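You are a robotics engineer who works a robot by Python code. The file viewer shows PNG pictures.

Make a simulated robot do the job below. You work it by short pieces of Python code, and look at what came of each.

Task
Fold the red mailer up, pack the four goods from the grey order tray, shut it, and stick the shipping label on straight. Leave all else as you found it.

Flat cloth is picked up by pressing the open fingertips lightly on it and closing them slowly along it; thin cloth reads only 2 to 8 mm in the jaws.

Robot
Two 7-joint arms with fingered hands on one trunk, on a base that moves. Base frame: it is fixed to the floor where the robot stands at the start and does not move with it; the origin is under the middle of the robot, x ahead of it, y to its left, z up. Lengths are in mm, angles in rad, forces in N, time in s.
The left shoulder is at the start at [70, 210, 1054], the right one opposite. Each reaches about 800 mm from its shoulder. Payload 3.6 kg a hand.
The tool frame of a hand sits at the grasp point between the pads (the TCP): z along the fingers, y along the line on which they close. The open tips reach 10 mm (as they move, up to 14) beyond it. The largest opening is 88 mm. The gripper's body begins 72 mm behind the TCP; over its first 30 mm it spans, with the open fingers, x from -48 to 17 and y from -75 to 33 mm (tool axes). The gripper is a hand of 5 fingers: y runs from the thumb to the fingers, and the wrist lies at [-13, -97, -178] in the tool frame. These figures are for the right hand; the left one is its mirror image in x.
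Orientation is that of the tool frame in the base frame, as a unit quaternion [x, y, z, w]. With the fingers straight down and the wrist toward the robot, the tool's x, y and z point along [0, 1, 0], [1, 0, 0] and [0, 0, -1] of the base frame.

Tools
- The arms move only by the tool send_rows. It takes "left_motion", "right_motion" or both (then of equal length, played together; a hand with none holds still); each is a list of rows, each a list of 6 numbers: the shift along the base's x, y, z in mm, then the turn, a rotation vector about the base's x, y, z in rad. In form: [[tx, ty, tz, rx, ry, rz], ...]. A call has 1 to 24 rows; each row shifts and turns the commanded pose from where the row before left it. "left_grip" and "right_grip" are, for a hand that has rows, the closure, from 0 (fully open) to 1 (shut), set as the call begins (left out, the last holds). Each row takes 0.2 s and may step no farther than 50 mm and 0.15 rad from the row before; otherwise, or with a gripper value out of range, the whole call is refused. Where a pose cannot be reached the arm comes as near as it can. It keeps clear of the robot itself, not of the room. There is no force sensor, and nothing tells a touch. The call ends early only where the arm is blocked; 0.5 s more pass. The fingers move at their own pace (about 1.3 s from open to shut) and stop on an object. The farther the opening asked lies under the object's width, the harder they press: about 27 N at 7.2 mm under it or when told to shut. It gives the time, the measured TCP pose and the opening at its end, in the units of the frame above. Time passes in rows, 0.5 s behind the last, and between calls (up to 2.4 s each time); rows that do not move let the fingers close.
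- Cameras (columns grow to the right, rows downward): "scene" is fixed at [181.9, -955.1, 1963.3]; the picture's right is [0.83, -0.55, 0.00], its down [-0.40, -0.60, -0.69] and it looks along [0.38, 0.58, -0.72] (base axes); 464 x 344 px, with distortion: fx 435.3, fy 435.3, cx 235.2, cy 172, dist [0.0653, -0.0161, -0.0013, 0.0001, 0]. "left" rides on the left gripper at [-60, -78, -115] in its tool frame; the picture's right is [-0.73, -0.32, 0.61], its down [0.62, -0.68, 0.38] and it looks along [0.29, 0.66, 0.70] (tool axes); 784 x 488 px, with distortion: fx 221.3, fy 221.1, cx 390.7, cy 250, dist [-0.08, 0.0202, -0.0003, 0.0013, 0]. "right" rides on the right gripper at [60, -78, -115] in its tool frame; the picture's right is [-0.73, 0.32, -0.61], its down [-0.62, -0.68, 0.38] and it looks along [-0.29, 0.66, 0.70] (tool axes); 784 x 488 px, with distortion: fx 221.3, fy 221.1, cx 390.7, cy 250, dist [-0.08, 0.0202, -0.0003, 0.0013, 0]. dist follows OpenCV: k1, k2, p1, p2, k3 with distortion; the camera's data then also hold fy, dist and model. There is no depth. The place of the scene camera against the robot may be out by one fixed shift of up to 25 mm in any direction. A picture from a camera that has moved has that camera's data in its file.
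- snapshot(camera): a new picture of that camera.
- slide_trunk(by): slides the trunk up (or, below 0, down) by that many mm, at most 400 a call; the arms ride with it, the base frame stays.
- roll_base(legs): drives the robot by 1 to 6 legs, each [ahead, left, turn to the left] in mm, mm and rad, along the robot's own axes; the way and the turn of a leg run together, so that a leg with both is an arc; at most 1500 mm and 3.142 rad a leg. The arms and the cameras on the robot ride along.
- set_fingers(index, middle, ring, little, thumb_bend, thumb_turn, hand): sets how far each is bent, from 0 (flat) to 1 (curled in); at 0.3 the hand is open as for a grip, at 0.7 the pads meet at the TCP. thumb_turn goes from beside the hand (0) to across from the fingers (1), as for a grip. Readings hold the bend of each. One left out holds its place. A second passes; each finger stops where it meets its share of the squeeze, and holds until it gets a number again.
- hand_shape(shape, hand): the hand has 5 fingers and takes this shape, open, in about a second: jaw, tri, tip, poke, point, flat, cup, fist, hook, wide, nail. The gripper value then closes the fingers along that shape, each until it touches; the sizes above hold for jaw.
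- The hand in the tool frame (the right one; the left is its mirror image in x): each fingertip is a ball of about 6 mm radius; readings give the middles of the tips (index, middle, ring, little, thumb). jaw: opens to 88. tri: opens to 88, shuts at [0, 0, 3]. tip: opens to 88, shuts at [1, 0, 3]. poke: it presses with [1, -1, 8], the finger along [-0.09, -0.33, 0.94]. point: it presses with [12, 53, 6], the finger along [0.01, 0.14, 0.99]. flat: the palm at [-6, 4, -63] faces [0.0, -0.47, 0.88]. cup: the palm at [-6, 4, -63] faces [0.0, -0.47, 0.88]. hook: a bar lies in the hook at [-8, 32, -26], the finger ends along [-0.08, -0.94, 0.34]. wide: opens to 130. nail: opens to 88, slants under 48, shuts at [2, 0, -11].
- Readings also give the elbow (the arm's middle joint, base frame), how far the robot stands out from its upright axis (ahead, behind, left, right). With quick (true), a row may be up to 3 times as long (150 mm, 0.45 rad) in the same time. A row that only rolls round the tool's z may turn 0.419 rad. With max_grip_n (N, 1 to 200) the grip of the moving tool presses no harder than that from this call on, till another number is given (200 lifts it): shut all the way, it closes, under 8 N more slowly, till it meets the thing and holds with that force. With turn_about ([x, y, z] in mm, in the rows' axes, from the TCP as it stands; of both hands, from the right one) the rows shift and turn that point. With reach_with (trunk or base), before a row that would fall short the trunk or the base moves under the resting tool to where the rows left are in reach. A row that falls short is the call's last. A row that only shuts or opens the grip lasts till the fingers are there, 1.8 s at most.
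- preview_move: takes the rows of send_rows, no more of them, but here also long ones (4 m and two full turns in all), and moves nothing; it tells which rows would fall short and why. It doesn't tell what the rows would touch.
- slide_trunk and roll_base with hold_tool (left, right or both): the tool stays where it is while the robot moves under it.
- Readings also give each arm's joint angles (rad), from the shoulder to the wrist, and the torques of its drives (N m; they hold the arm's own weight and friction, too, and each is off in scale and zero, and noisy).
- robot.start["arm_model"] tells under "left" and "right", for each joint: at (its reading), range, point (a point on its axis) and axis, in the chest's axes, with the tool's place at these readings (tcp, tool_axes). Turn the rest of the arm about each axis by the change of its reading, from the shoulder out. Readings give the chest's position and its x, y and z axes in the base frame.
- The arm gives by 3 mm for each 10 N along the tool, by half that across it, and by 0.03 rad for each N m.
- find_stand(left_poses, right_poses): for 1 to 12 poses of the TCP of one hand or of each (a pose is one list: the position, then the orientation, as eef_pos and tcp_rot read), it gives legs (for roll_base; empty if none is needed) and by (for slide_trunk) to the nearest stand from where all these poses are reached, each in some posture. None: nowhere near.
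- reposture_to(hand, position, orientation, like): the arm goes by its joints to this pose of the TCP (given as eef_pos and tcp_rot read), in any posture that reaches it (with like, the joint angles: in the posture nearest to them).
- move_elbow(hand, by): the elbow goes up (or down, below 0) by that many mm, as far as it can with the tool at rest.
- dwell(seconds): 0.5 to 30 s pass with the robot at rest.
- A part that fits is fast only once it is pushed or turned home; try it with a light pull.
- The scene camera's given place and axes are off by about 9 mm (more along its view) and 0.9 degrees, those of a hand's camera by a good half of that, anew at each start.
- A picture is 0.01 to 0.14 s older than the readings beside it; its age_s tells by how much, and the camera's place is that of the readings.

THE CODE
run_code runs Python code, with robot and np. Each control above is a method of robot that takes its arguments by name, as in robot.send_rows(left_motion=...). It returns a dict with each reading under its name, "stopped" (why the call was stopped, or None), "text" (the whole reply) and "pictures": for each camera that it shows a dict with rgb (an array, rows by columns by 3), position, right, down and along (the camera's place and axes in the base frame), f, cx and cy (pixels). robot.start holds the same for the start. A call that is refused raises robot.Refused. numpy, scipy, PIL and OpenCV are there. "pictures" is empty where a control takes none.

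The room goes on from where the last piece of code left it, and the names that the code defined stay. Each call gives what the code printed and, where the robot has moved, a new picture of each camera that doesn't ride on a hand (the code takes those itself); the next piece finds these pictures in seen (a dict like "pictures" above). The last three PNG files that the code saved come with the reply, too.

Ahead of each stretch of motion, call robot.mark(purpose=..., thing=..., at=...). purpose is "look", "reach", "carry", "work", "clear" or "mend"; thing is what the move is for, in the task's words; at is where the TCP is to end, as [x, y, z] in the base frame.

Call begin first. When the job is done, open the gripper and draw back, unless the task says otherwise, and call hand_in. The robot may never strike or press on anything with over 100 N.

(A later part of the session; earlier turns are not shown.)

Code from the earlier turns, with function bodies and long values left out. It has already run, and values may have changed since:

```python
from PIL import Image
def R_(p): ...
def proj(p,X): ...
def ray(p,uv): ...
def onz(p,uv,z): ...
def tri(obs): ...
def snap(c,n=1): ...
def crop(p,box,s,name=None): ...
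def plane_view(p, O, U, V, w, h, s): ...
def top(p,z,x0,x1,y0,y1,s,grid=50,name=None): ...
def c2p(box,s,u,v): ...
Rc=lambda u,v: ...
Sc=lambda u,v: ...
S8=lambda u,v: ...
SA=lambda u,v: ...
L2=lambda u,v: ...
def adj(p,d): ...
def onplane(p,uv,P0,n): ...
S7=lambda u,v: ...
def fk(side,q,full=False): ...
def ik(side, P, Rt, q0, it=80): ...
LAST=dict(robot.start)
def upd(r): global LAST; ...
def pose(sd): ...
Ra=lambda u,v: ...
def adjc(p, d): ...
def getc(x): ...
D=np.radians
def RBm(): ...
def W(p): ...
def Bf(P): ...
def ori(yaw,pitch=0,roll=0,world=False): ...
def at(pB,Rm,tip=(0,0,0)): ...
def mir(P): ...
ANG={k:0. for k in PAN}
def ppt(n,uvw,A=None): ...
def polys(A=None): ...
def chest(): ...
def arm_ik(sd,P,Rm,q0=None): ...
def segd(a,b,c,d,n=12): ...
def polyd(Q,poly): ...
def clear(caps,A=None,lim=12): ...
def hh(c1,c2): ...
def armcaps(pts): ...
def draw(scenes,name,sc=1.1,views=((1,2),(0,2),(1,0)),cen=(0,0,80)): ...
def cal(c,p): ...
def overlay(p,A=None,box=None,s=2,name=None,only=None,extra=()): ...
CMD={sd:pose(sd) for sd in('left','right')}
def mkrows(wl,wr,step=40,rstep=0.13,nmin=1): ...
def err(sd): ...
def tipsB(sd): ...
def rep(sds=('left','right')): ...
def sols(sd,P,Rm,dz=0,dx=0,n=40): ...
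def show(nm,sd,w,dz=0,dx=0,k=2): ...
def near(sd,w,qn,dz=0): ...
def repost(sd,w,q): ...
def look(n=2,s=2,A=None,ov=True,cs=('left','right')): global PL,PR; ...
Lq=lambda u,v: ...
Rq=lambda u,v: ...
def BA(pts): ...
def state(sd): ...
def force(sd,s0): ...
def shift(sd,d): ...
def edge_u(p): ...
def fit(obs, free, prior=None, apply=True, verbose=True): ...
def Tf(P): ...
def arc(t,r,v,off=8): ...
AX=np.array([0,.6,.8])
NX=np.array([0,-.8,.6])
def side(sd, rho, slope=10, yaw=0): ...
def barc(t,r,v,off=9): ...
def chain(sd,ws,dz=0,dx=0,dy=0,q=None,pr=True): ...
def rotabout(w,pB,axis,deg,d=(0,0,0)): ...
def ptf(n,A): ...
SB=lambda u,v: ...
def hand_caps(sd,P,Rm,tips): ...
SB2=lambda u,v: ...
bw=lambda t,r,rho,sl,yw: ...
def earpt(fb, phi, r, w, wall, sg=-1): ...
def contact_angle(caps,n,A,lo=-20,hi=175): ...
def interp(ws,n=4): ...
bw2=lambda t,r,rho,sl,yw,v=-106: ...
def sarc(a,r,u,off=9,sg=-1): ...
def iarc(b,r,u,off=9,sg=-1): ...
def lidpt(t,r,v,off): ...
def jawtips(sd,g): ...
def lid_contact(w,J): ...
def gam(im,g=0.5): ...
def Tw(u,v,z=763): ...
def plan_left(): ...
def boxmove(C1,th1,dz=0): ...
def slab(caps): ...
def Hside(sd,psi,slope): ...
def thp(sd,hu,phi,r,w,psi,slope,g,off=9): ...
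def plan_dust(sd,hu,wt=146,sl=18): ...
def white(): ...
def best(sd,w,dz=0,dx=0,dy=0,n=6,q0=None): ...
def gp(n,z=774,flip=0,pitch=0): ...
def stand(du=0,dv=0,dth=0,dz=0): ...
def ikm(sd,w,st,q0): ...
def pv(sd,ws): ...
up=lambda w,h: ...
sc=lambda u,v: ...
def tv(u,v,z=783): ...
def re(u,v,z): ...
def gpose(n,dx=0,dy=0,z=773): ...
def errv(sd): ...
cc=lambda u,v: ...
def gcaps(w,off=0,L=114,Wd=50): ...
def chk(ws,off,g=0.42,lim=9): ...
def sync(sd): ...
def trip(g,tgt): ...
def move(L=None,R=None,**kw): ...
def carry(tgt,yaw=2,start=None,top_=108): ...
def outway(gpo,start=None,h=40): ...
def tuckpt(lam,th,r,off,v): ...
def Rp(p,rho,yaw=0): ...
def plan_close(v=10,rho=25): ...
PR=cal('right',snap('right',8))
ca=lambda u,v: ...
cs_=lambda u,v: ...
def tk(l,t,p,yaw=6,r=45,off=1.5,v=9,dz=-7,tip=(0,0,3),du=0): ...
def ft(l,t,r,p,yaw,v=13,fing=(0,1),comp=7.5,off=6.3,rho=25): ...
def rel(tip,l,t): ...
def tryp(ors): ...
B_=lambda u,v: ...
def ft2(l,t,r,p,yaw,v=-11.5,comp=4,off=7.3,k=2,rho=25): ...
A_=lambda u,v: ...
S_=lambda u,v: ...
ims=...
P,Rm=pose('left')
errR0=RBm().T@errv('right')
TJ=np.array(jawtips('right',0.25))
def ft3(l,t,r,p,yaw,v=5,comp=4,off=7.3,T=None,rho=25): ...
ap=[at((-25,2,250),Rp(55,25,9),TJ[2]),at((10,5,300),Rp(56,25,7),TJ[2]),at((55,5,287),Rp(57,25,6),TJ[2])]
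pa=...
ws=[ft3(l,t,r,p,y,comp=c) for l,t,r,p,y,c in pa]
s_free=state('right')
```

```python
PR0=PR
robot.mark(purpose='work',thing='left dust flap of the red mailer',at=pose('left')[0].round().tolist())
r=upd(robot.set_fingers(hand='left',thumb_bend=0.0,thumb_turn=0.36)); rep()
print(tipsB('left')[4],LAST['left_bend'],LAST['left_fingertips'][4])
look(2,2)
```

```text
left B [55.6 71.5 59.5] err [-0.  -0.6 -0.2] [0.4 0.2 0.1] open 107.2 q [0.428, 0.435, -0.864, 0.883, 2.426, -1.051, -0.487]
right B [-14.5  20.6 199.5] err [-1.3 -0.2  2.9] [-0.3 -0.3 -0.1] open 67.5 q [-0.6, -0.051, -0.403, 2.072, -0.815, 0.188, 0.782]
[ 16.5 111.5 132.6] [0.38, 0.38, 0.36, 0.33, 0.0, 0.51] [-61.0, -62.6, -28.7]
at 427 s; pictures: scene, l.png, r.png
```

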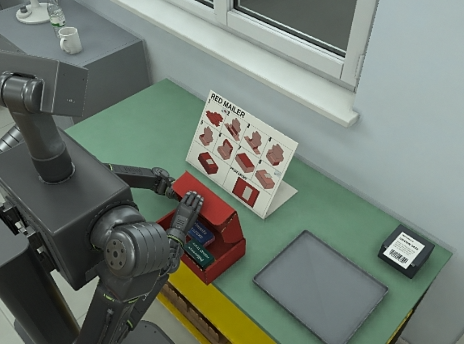

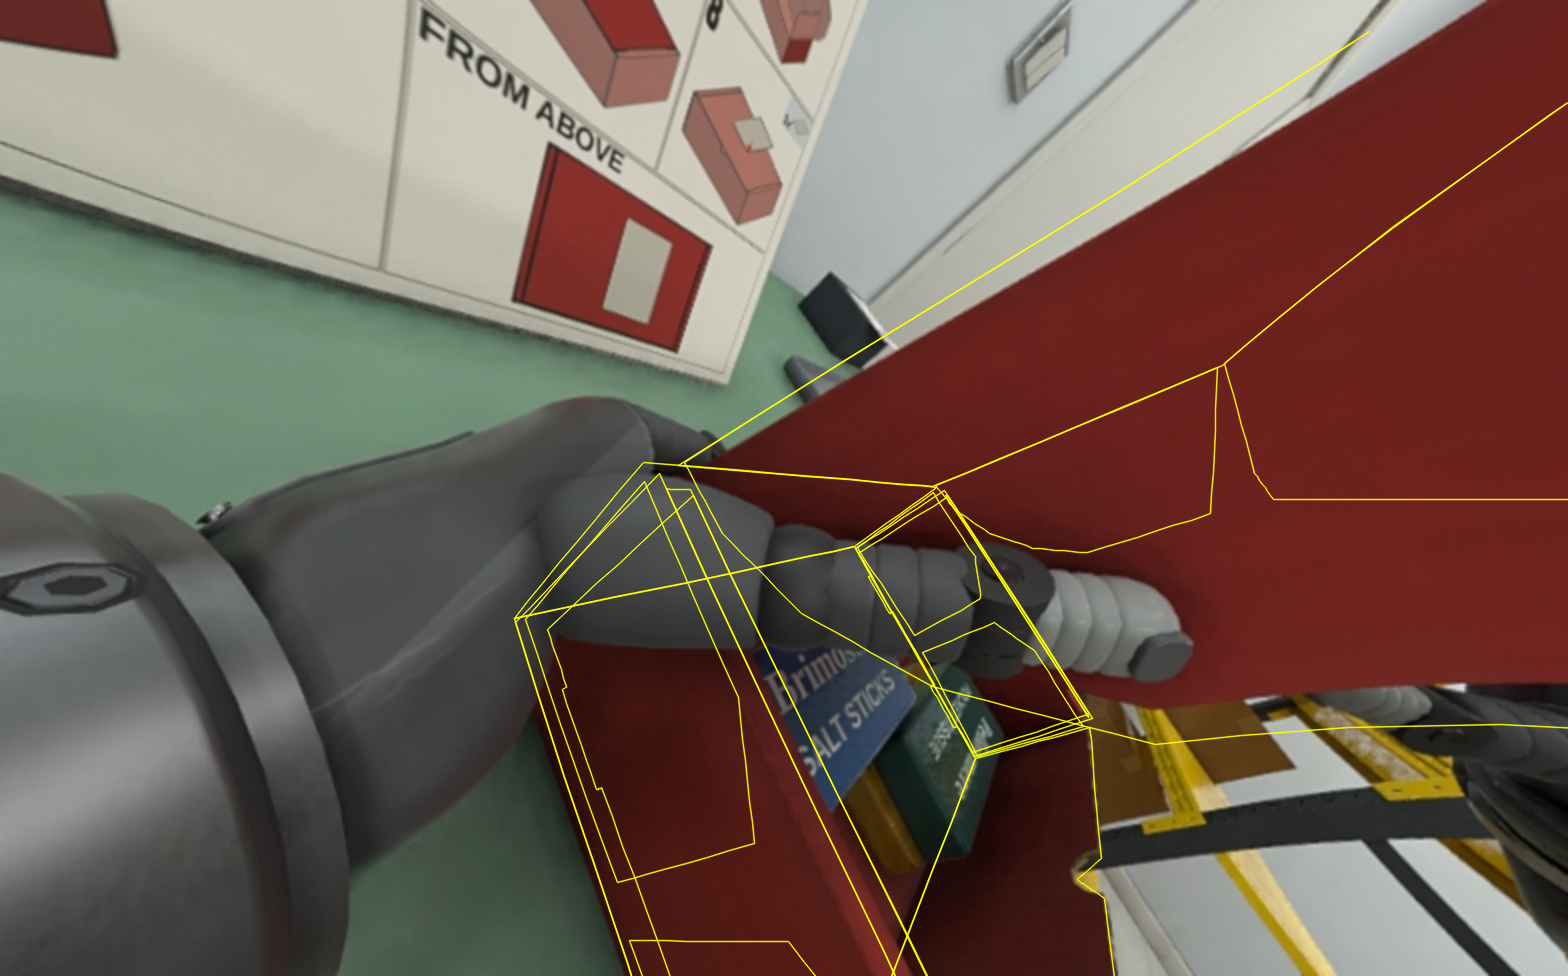

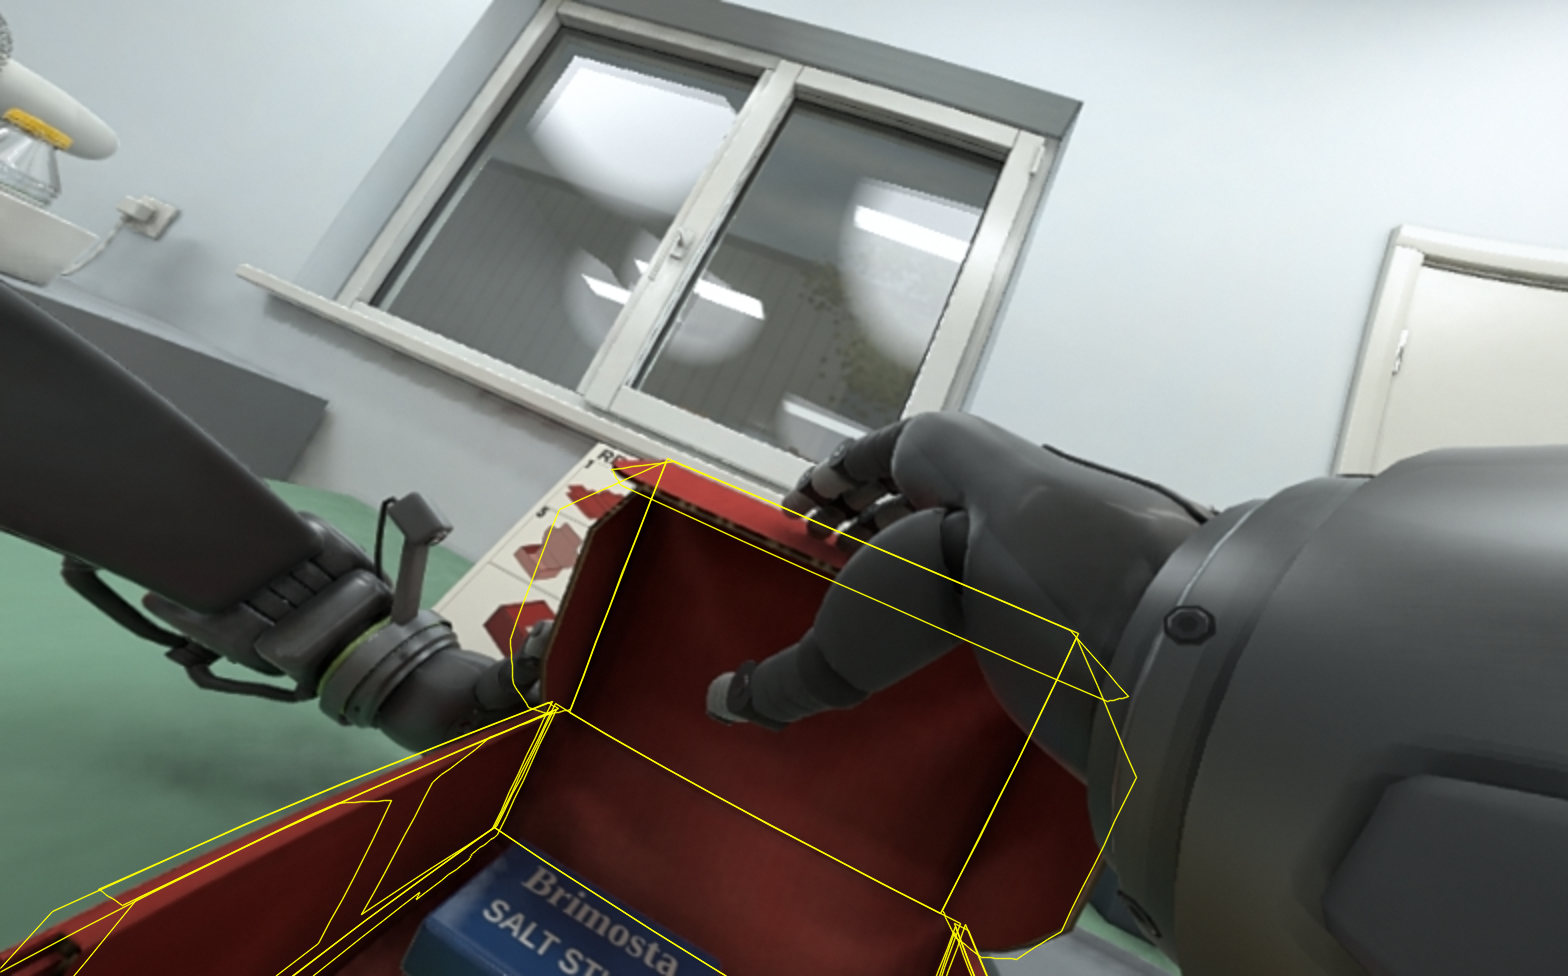

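```python
w=ft3(22,103,36,55,10,comp=4)
robot.mark(purpose='work',thing='lid of the red mailer',at=w[0].round().tolist())
move(R=[w],step=8)
print(tipsB('right'), LAST['right_bend']); print(tipsB('left')[4])
ANG['lid']=22+2.6; ANG['tuck']=101; ANG['duL']=105
look(2,2)
```

```text
right B [-40.   19.4 186.1] err [-0.9 -0.   3.9] [-0.4 -0.9 -0.2] open 67.5 q [-0.66, -0.007, -0.41, 2.079, -0.742, 0.22, 0.721]
[[-18.4  29.5 218.1]
 [-12.1  17.7 214.6]
 [ -6.6   4.2 214.2]
 [ -8.5 -12.8 216.9]
 [-59.1  16.7 151.6]] [0.4, 0.4, 0.4, 0.4, 0.39, 0.99]
[ 27.  115.2 142.4]
at 429 s; pictures: scene, l.png, r.png
```

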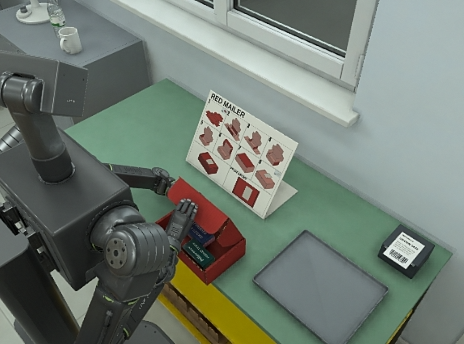

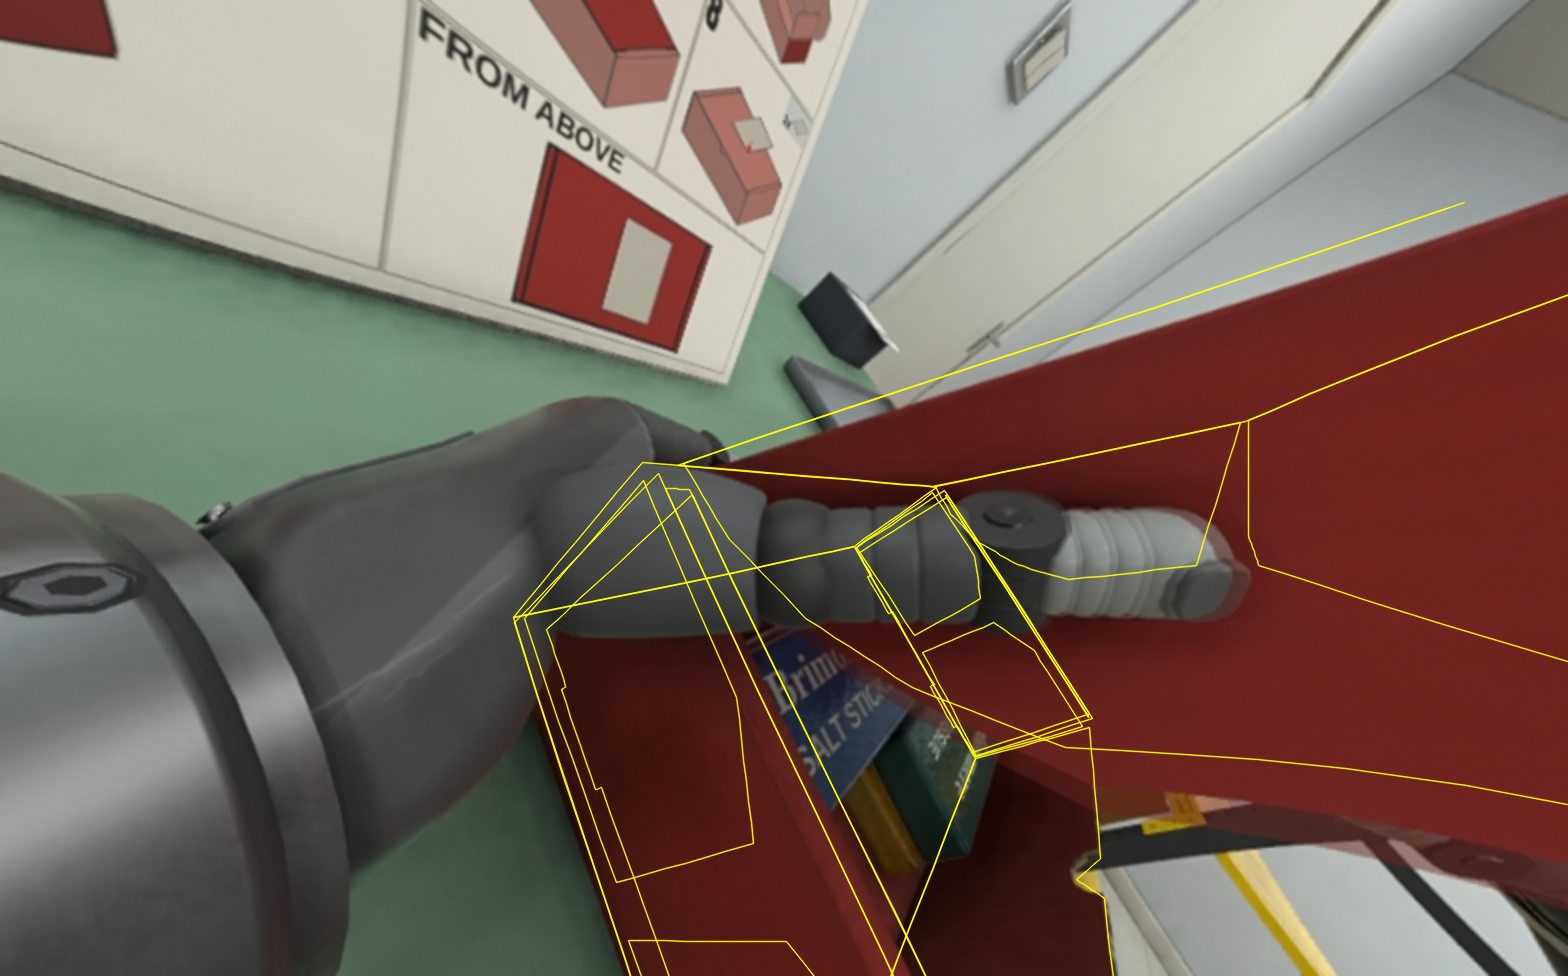

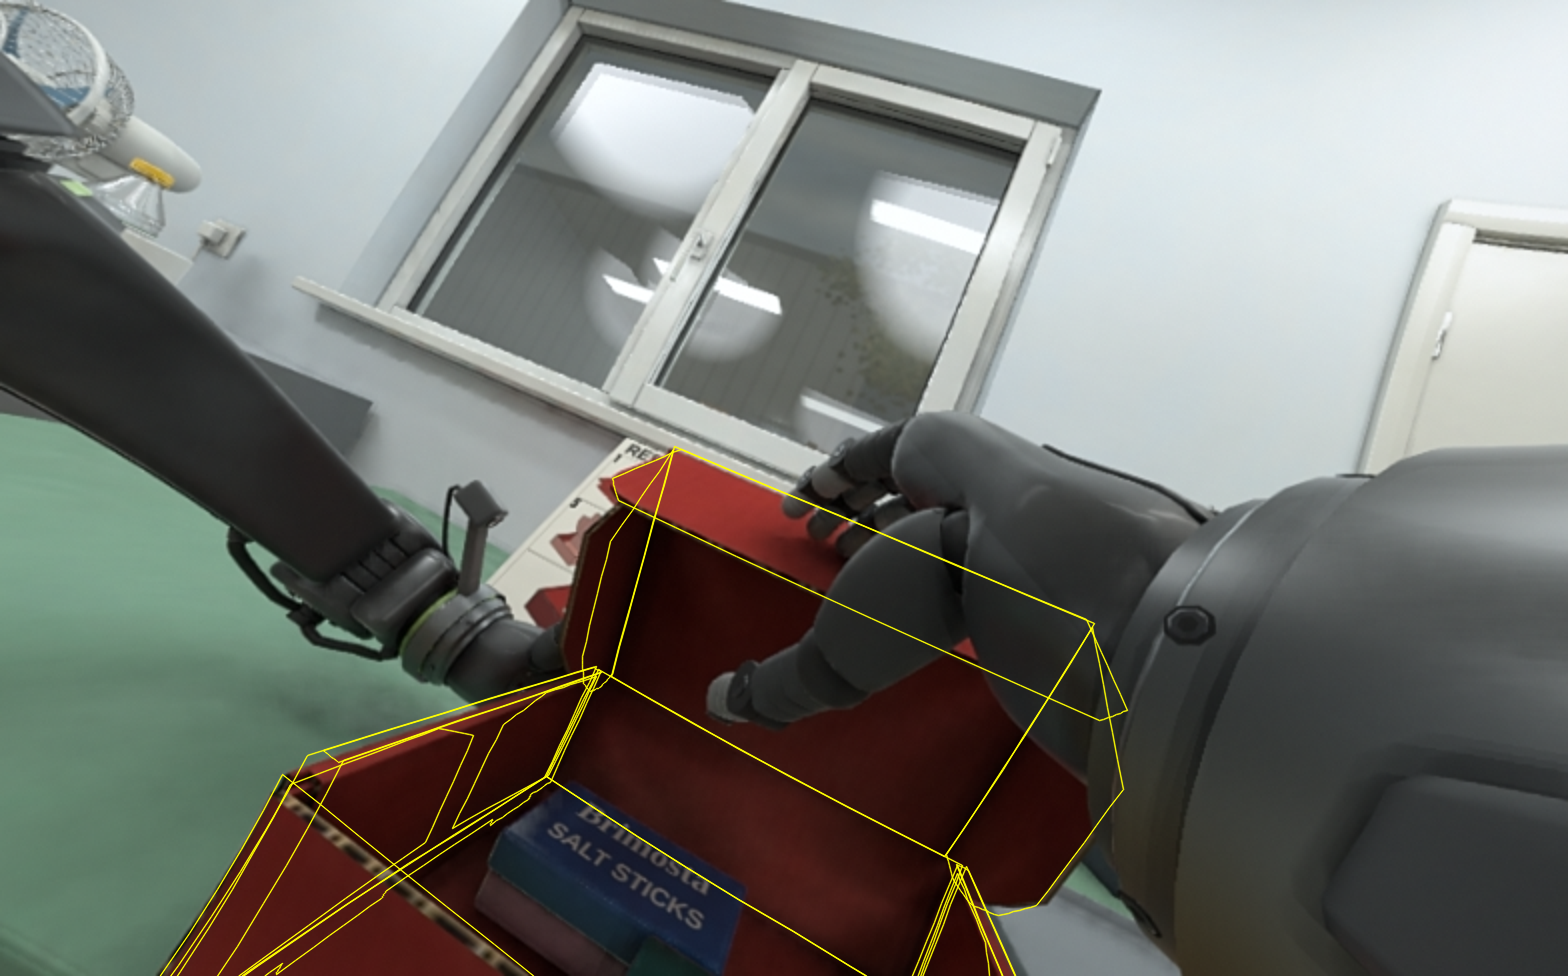

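```python
robot.mark(purpose='clear',thing='left dust flap of the red mailer',at=pose('left')[0].round().tolist())
r=upd(robot.set_fingers(hand='left',thumb_turn=0.12)); rep(['right']); print(tipsB('left')[4],LAST['left_bend'])
w=ft3(29,103,35.5,54,11,comp=4)
robot.mark(purpose='work',thing='lid of the red mailer',at=w[0].round().tolist())
move(R=[w],step=8)
print(tipsB('right'), LAST['right_bend']); print(tipsB('left')[4])
ANG['lid']=29+2.6; ANG['tuck']=101; ANG['duL']=89
look(2,2)
```

```text
right B [-40.2  19.5 185.9] err [-1.1  0.1  3.7] [-0.4 -0.9 -0.2] open 67.5 q [-0.66, -0.009, -0.41, 2.079, -0.742, 0.22, 0.721]
[ 49.6 129.3 157.5] [0.38, 0.38, 0.36, 0.29, 0.04, 0.12]
right B [-57.   17.7 174.9] err [-2.3 -1.1  4. ] [-0.4 -0.5 -0.4] open 67.5 q [-0.703, 0.002, -0.405, 2.072, -0.733, 0.251, 0.71]
[[-34.8  28.2 206.3]
 [-28.4  16.5 202.7]
 [-23.1   2.4 200.9]
 [-24.3 -14.  205. ]
 [-76.9  14.6 140.9]] [0.4, 0.4, 0.4, 0.4, 0.39, 0.99]
[ 49.8 129.6 157.2]
at 431 s; pictures: scene, l.png, r.png
```

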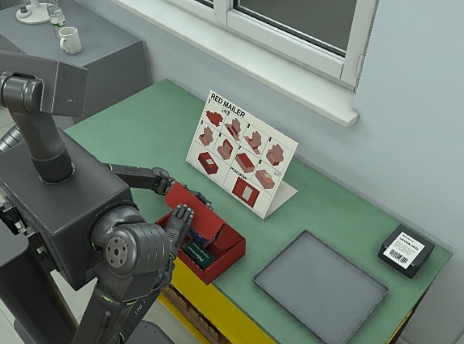

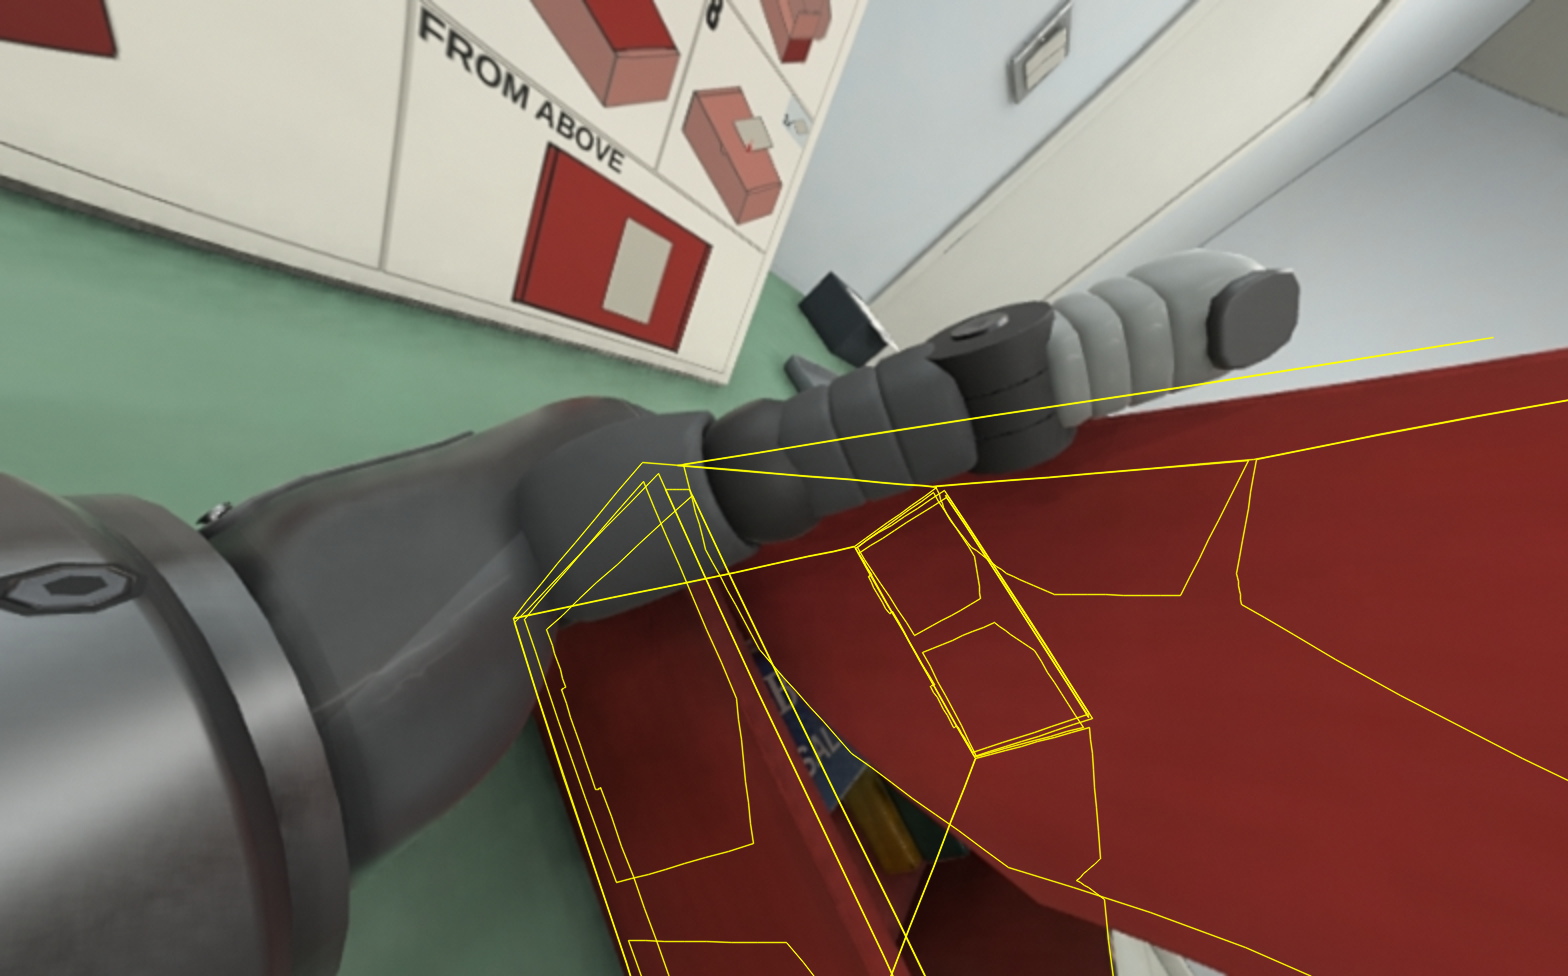

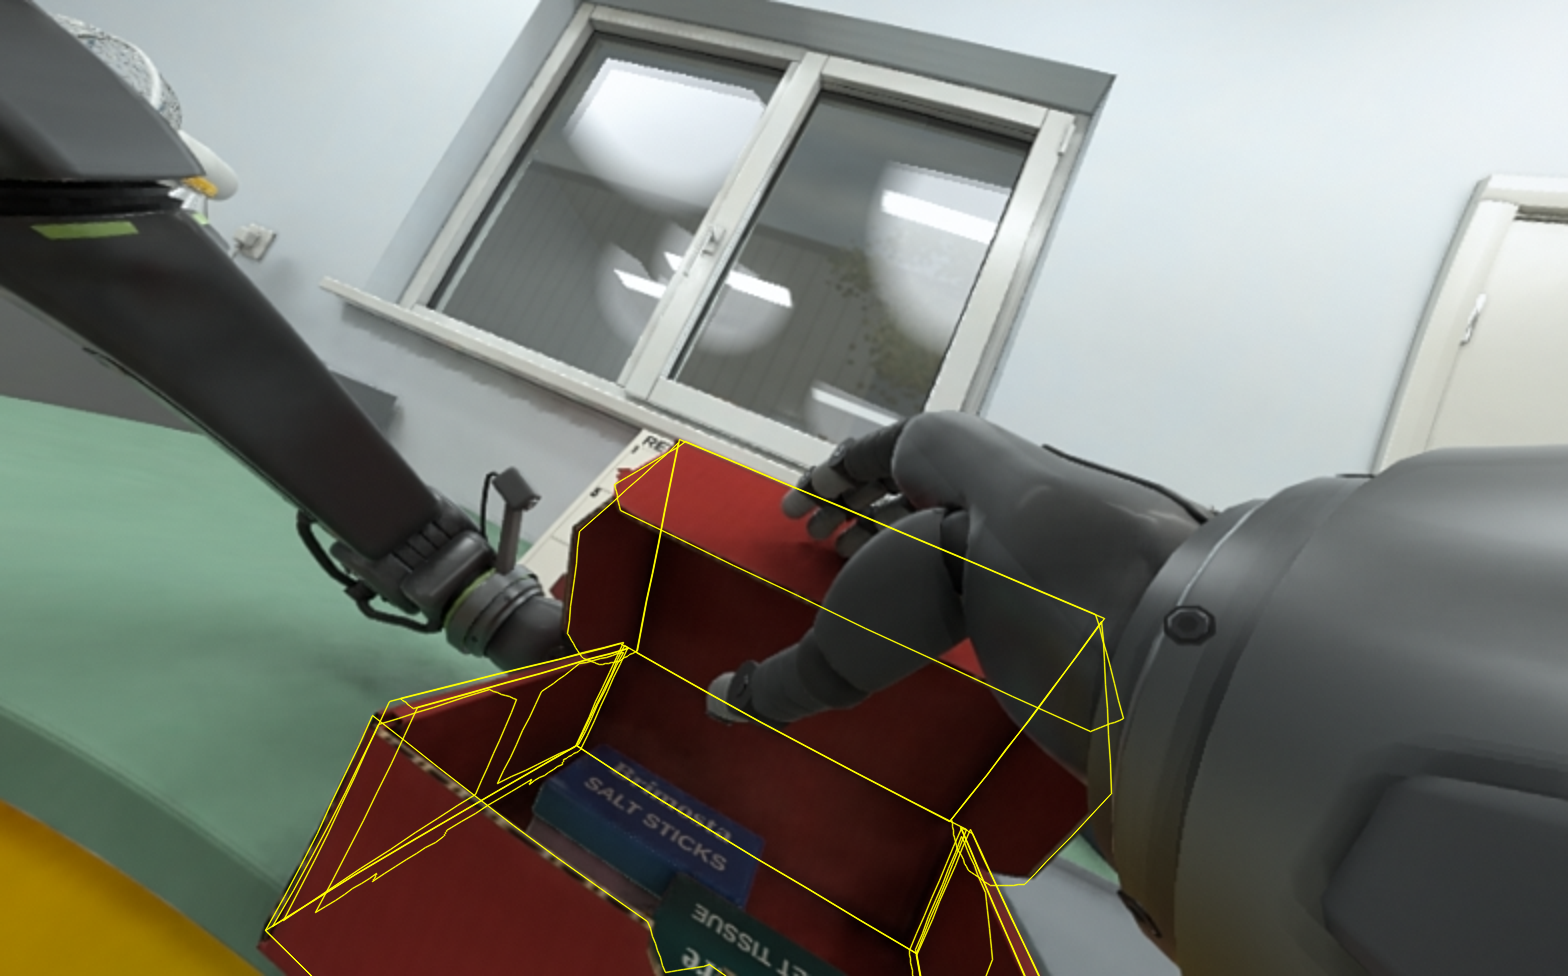

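```python
w=ft3(37,103.5,35,53,13,comp=4.5)
robot.mark(purpose='work',thing='lid of the red mailer',at=w[0].round().tolist())
move(R=[w],step=8)
print(tipsB('right'), LAST['right_bend']); rep(['left'])
ANG['lid']=37+2.6; ANG['tuck']=101; ANG['duL']=89
look(2,2)
```

```text
right B [-73.   16.8 156.1] err [-2.7 -0.7  0.8] [-0.3 -0.9  0.1] open 67.5 q [-0.723, 0.028, -0.394, 2.035, -0.719, 0.307, 0.709]
[[-50.9  28.4 187.2]
 [-44.1  16.9 183.6]
 [-38.2   3.1 181.8]
 [-38.6 -13.3 186. ]
 [-93.1  12.7 122.3]] [0.4, 0.4, 0.4, 0.4, 0.39, 0.99]
left B [56.2 71.1 58.8] err [ 0.6 -1.  -0.9] [0.5 0.1 0.2] open 119.9 q [0.426, 0.436, -0.866, 0.887, 2.426, -1.047, -0.485]
at 432 s; pictures: scene, l.png, r.png
```

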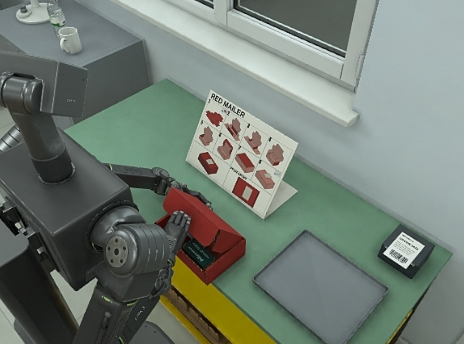

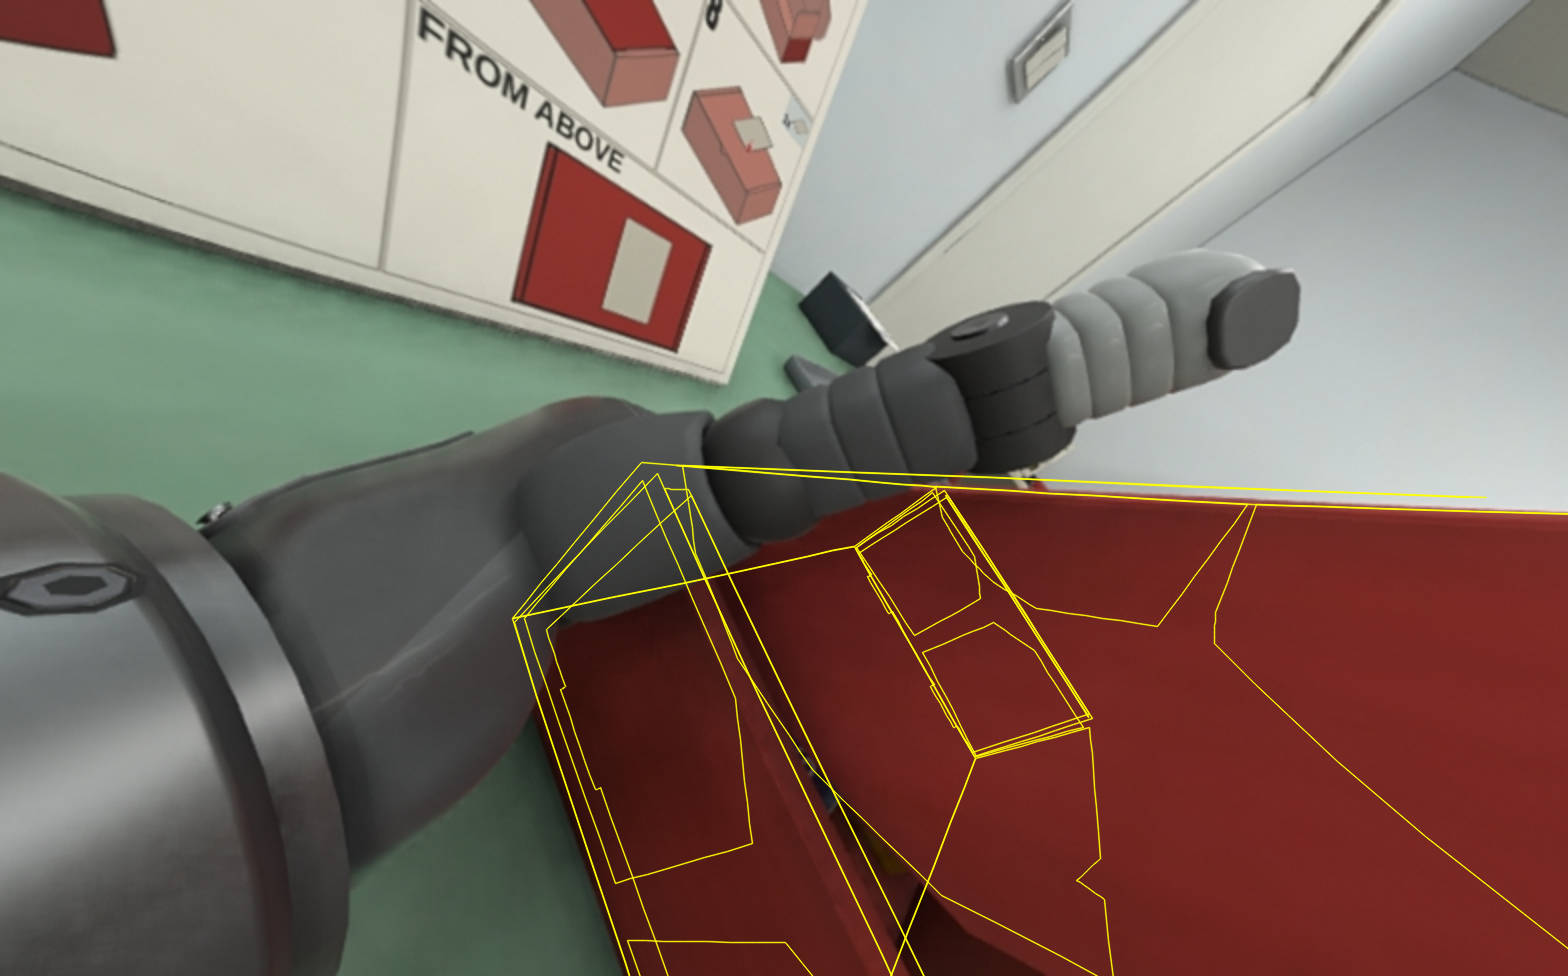

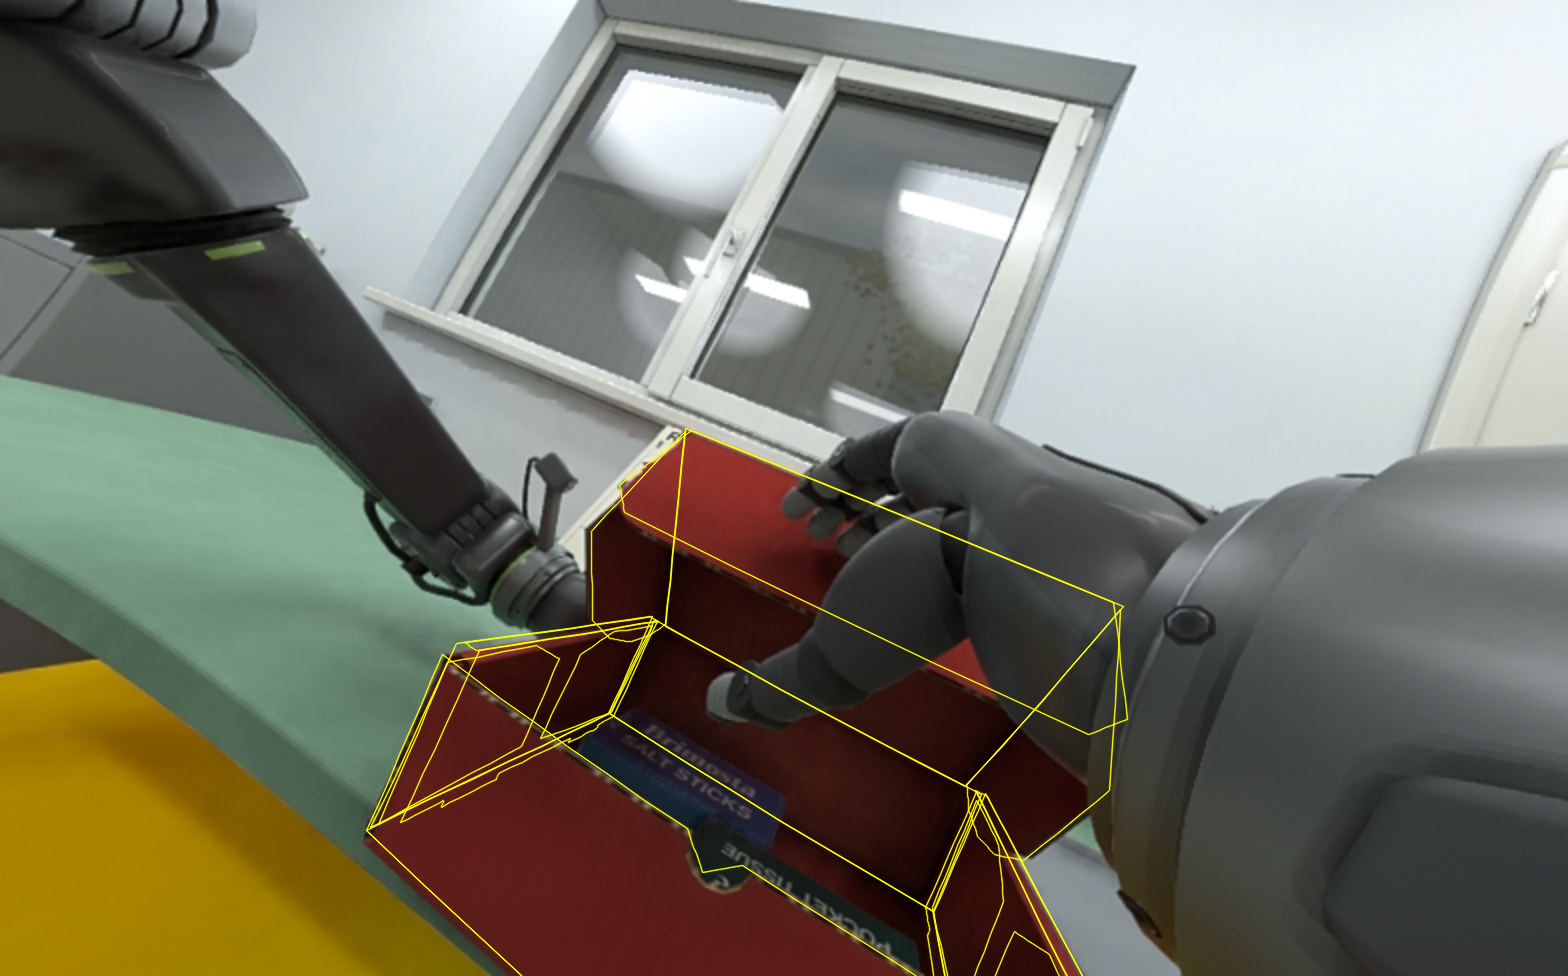

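```python
w=ft3(46,103.5,34,52,14,comp=4.5)
robot.mark(purpose='work',thing='lid of the red mailer',at=w[0].round().tolist())
move(R=[w],step=8)
print(tipsB('right'), LAST['right_bend']); rep(['left'])
ANG['lid']=46+2.6; ANG['tuck']=103; ANG['duL']=89
look(2,2)
```

```text
right B [-88.2  16.5 138. ] err [-3.1 -0.2  1.5] [-0.2 -0.6 -0. ] open 67.5 q [-0.747, 0.021, -0.377, 1.984, -0.703, 0.365, 0.691]
[[ -65.7   28.5  168.6]
 [ -58.7   17.2  164.9]
 [ -53.5    3.8  163.1]
 [ -52.7  -13.   167.2]
 [-109.    12.1  104.6]] [0.4, 0.4, 0.42, 0.4, 0.39, 0.99]
left B [56.2 71.2 58.8] err [ 0.6 -0.9 -0.9] [0.5 0.1 0.2] open 119.6 q [0.426, 0.436, -0.866, 0.887, 2.426, -1.047, -0.485]
at 433 s; pictures: scene, l.png, r.png
```

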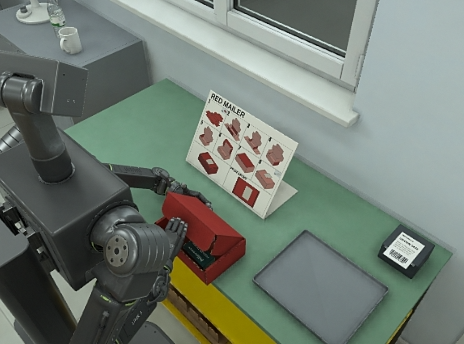

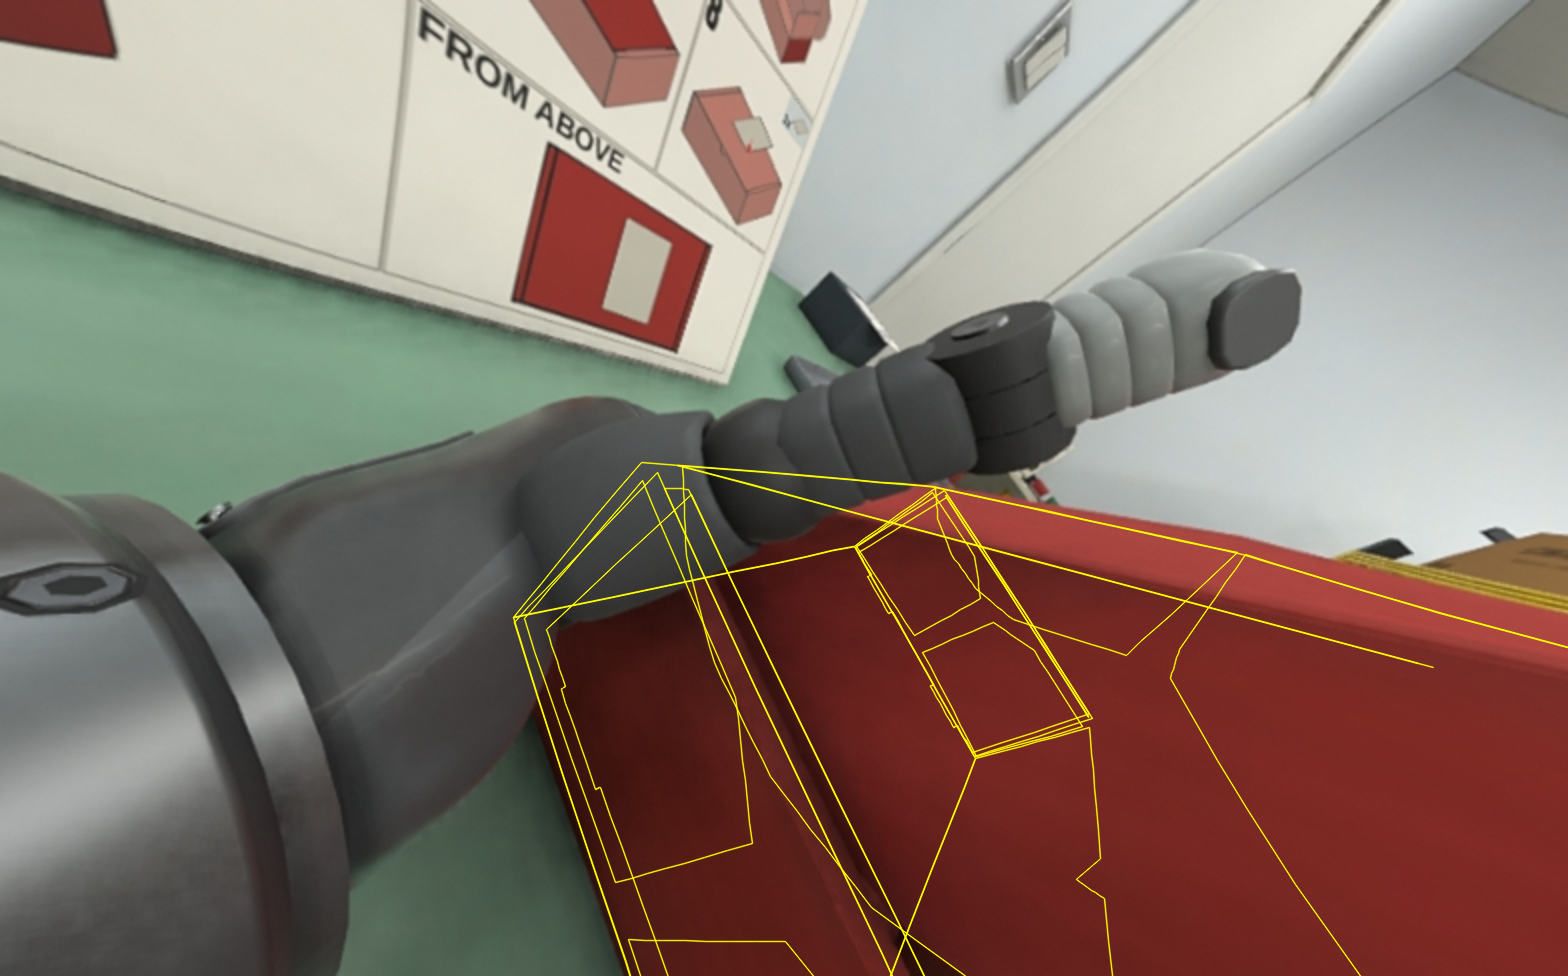

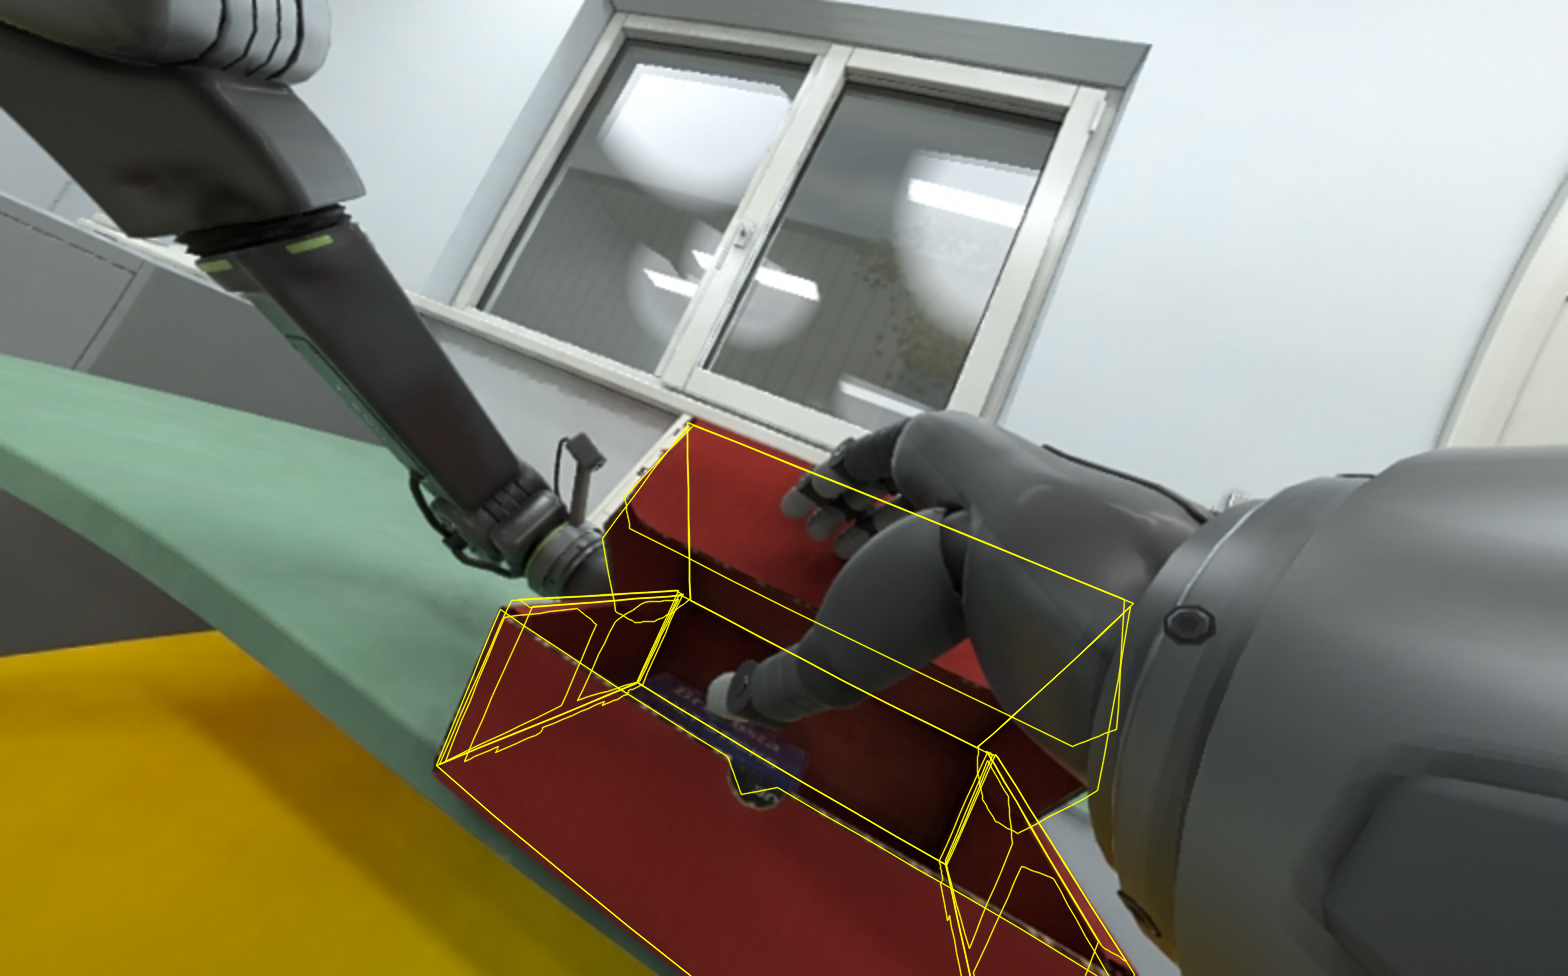

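```python
crop(PR,(240,190,420,340),6,'a.png'); overlay(PR,box=(240,190,420,340),s=6,name='b.png');
```

```text
at 433 s; pictures: a.png, b.png
```

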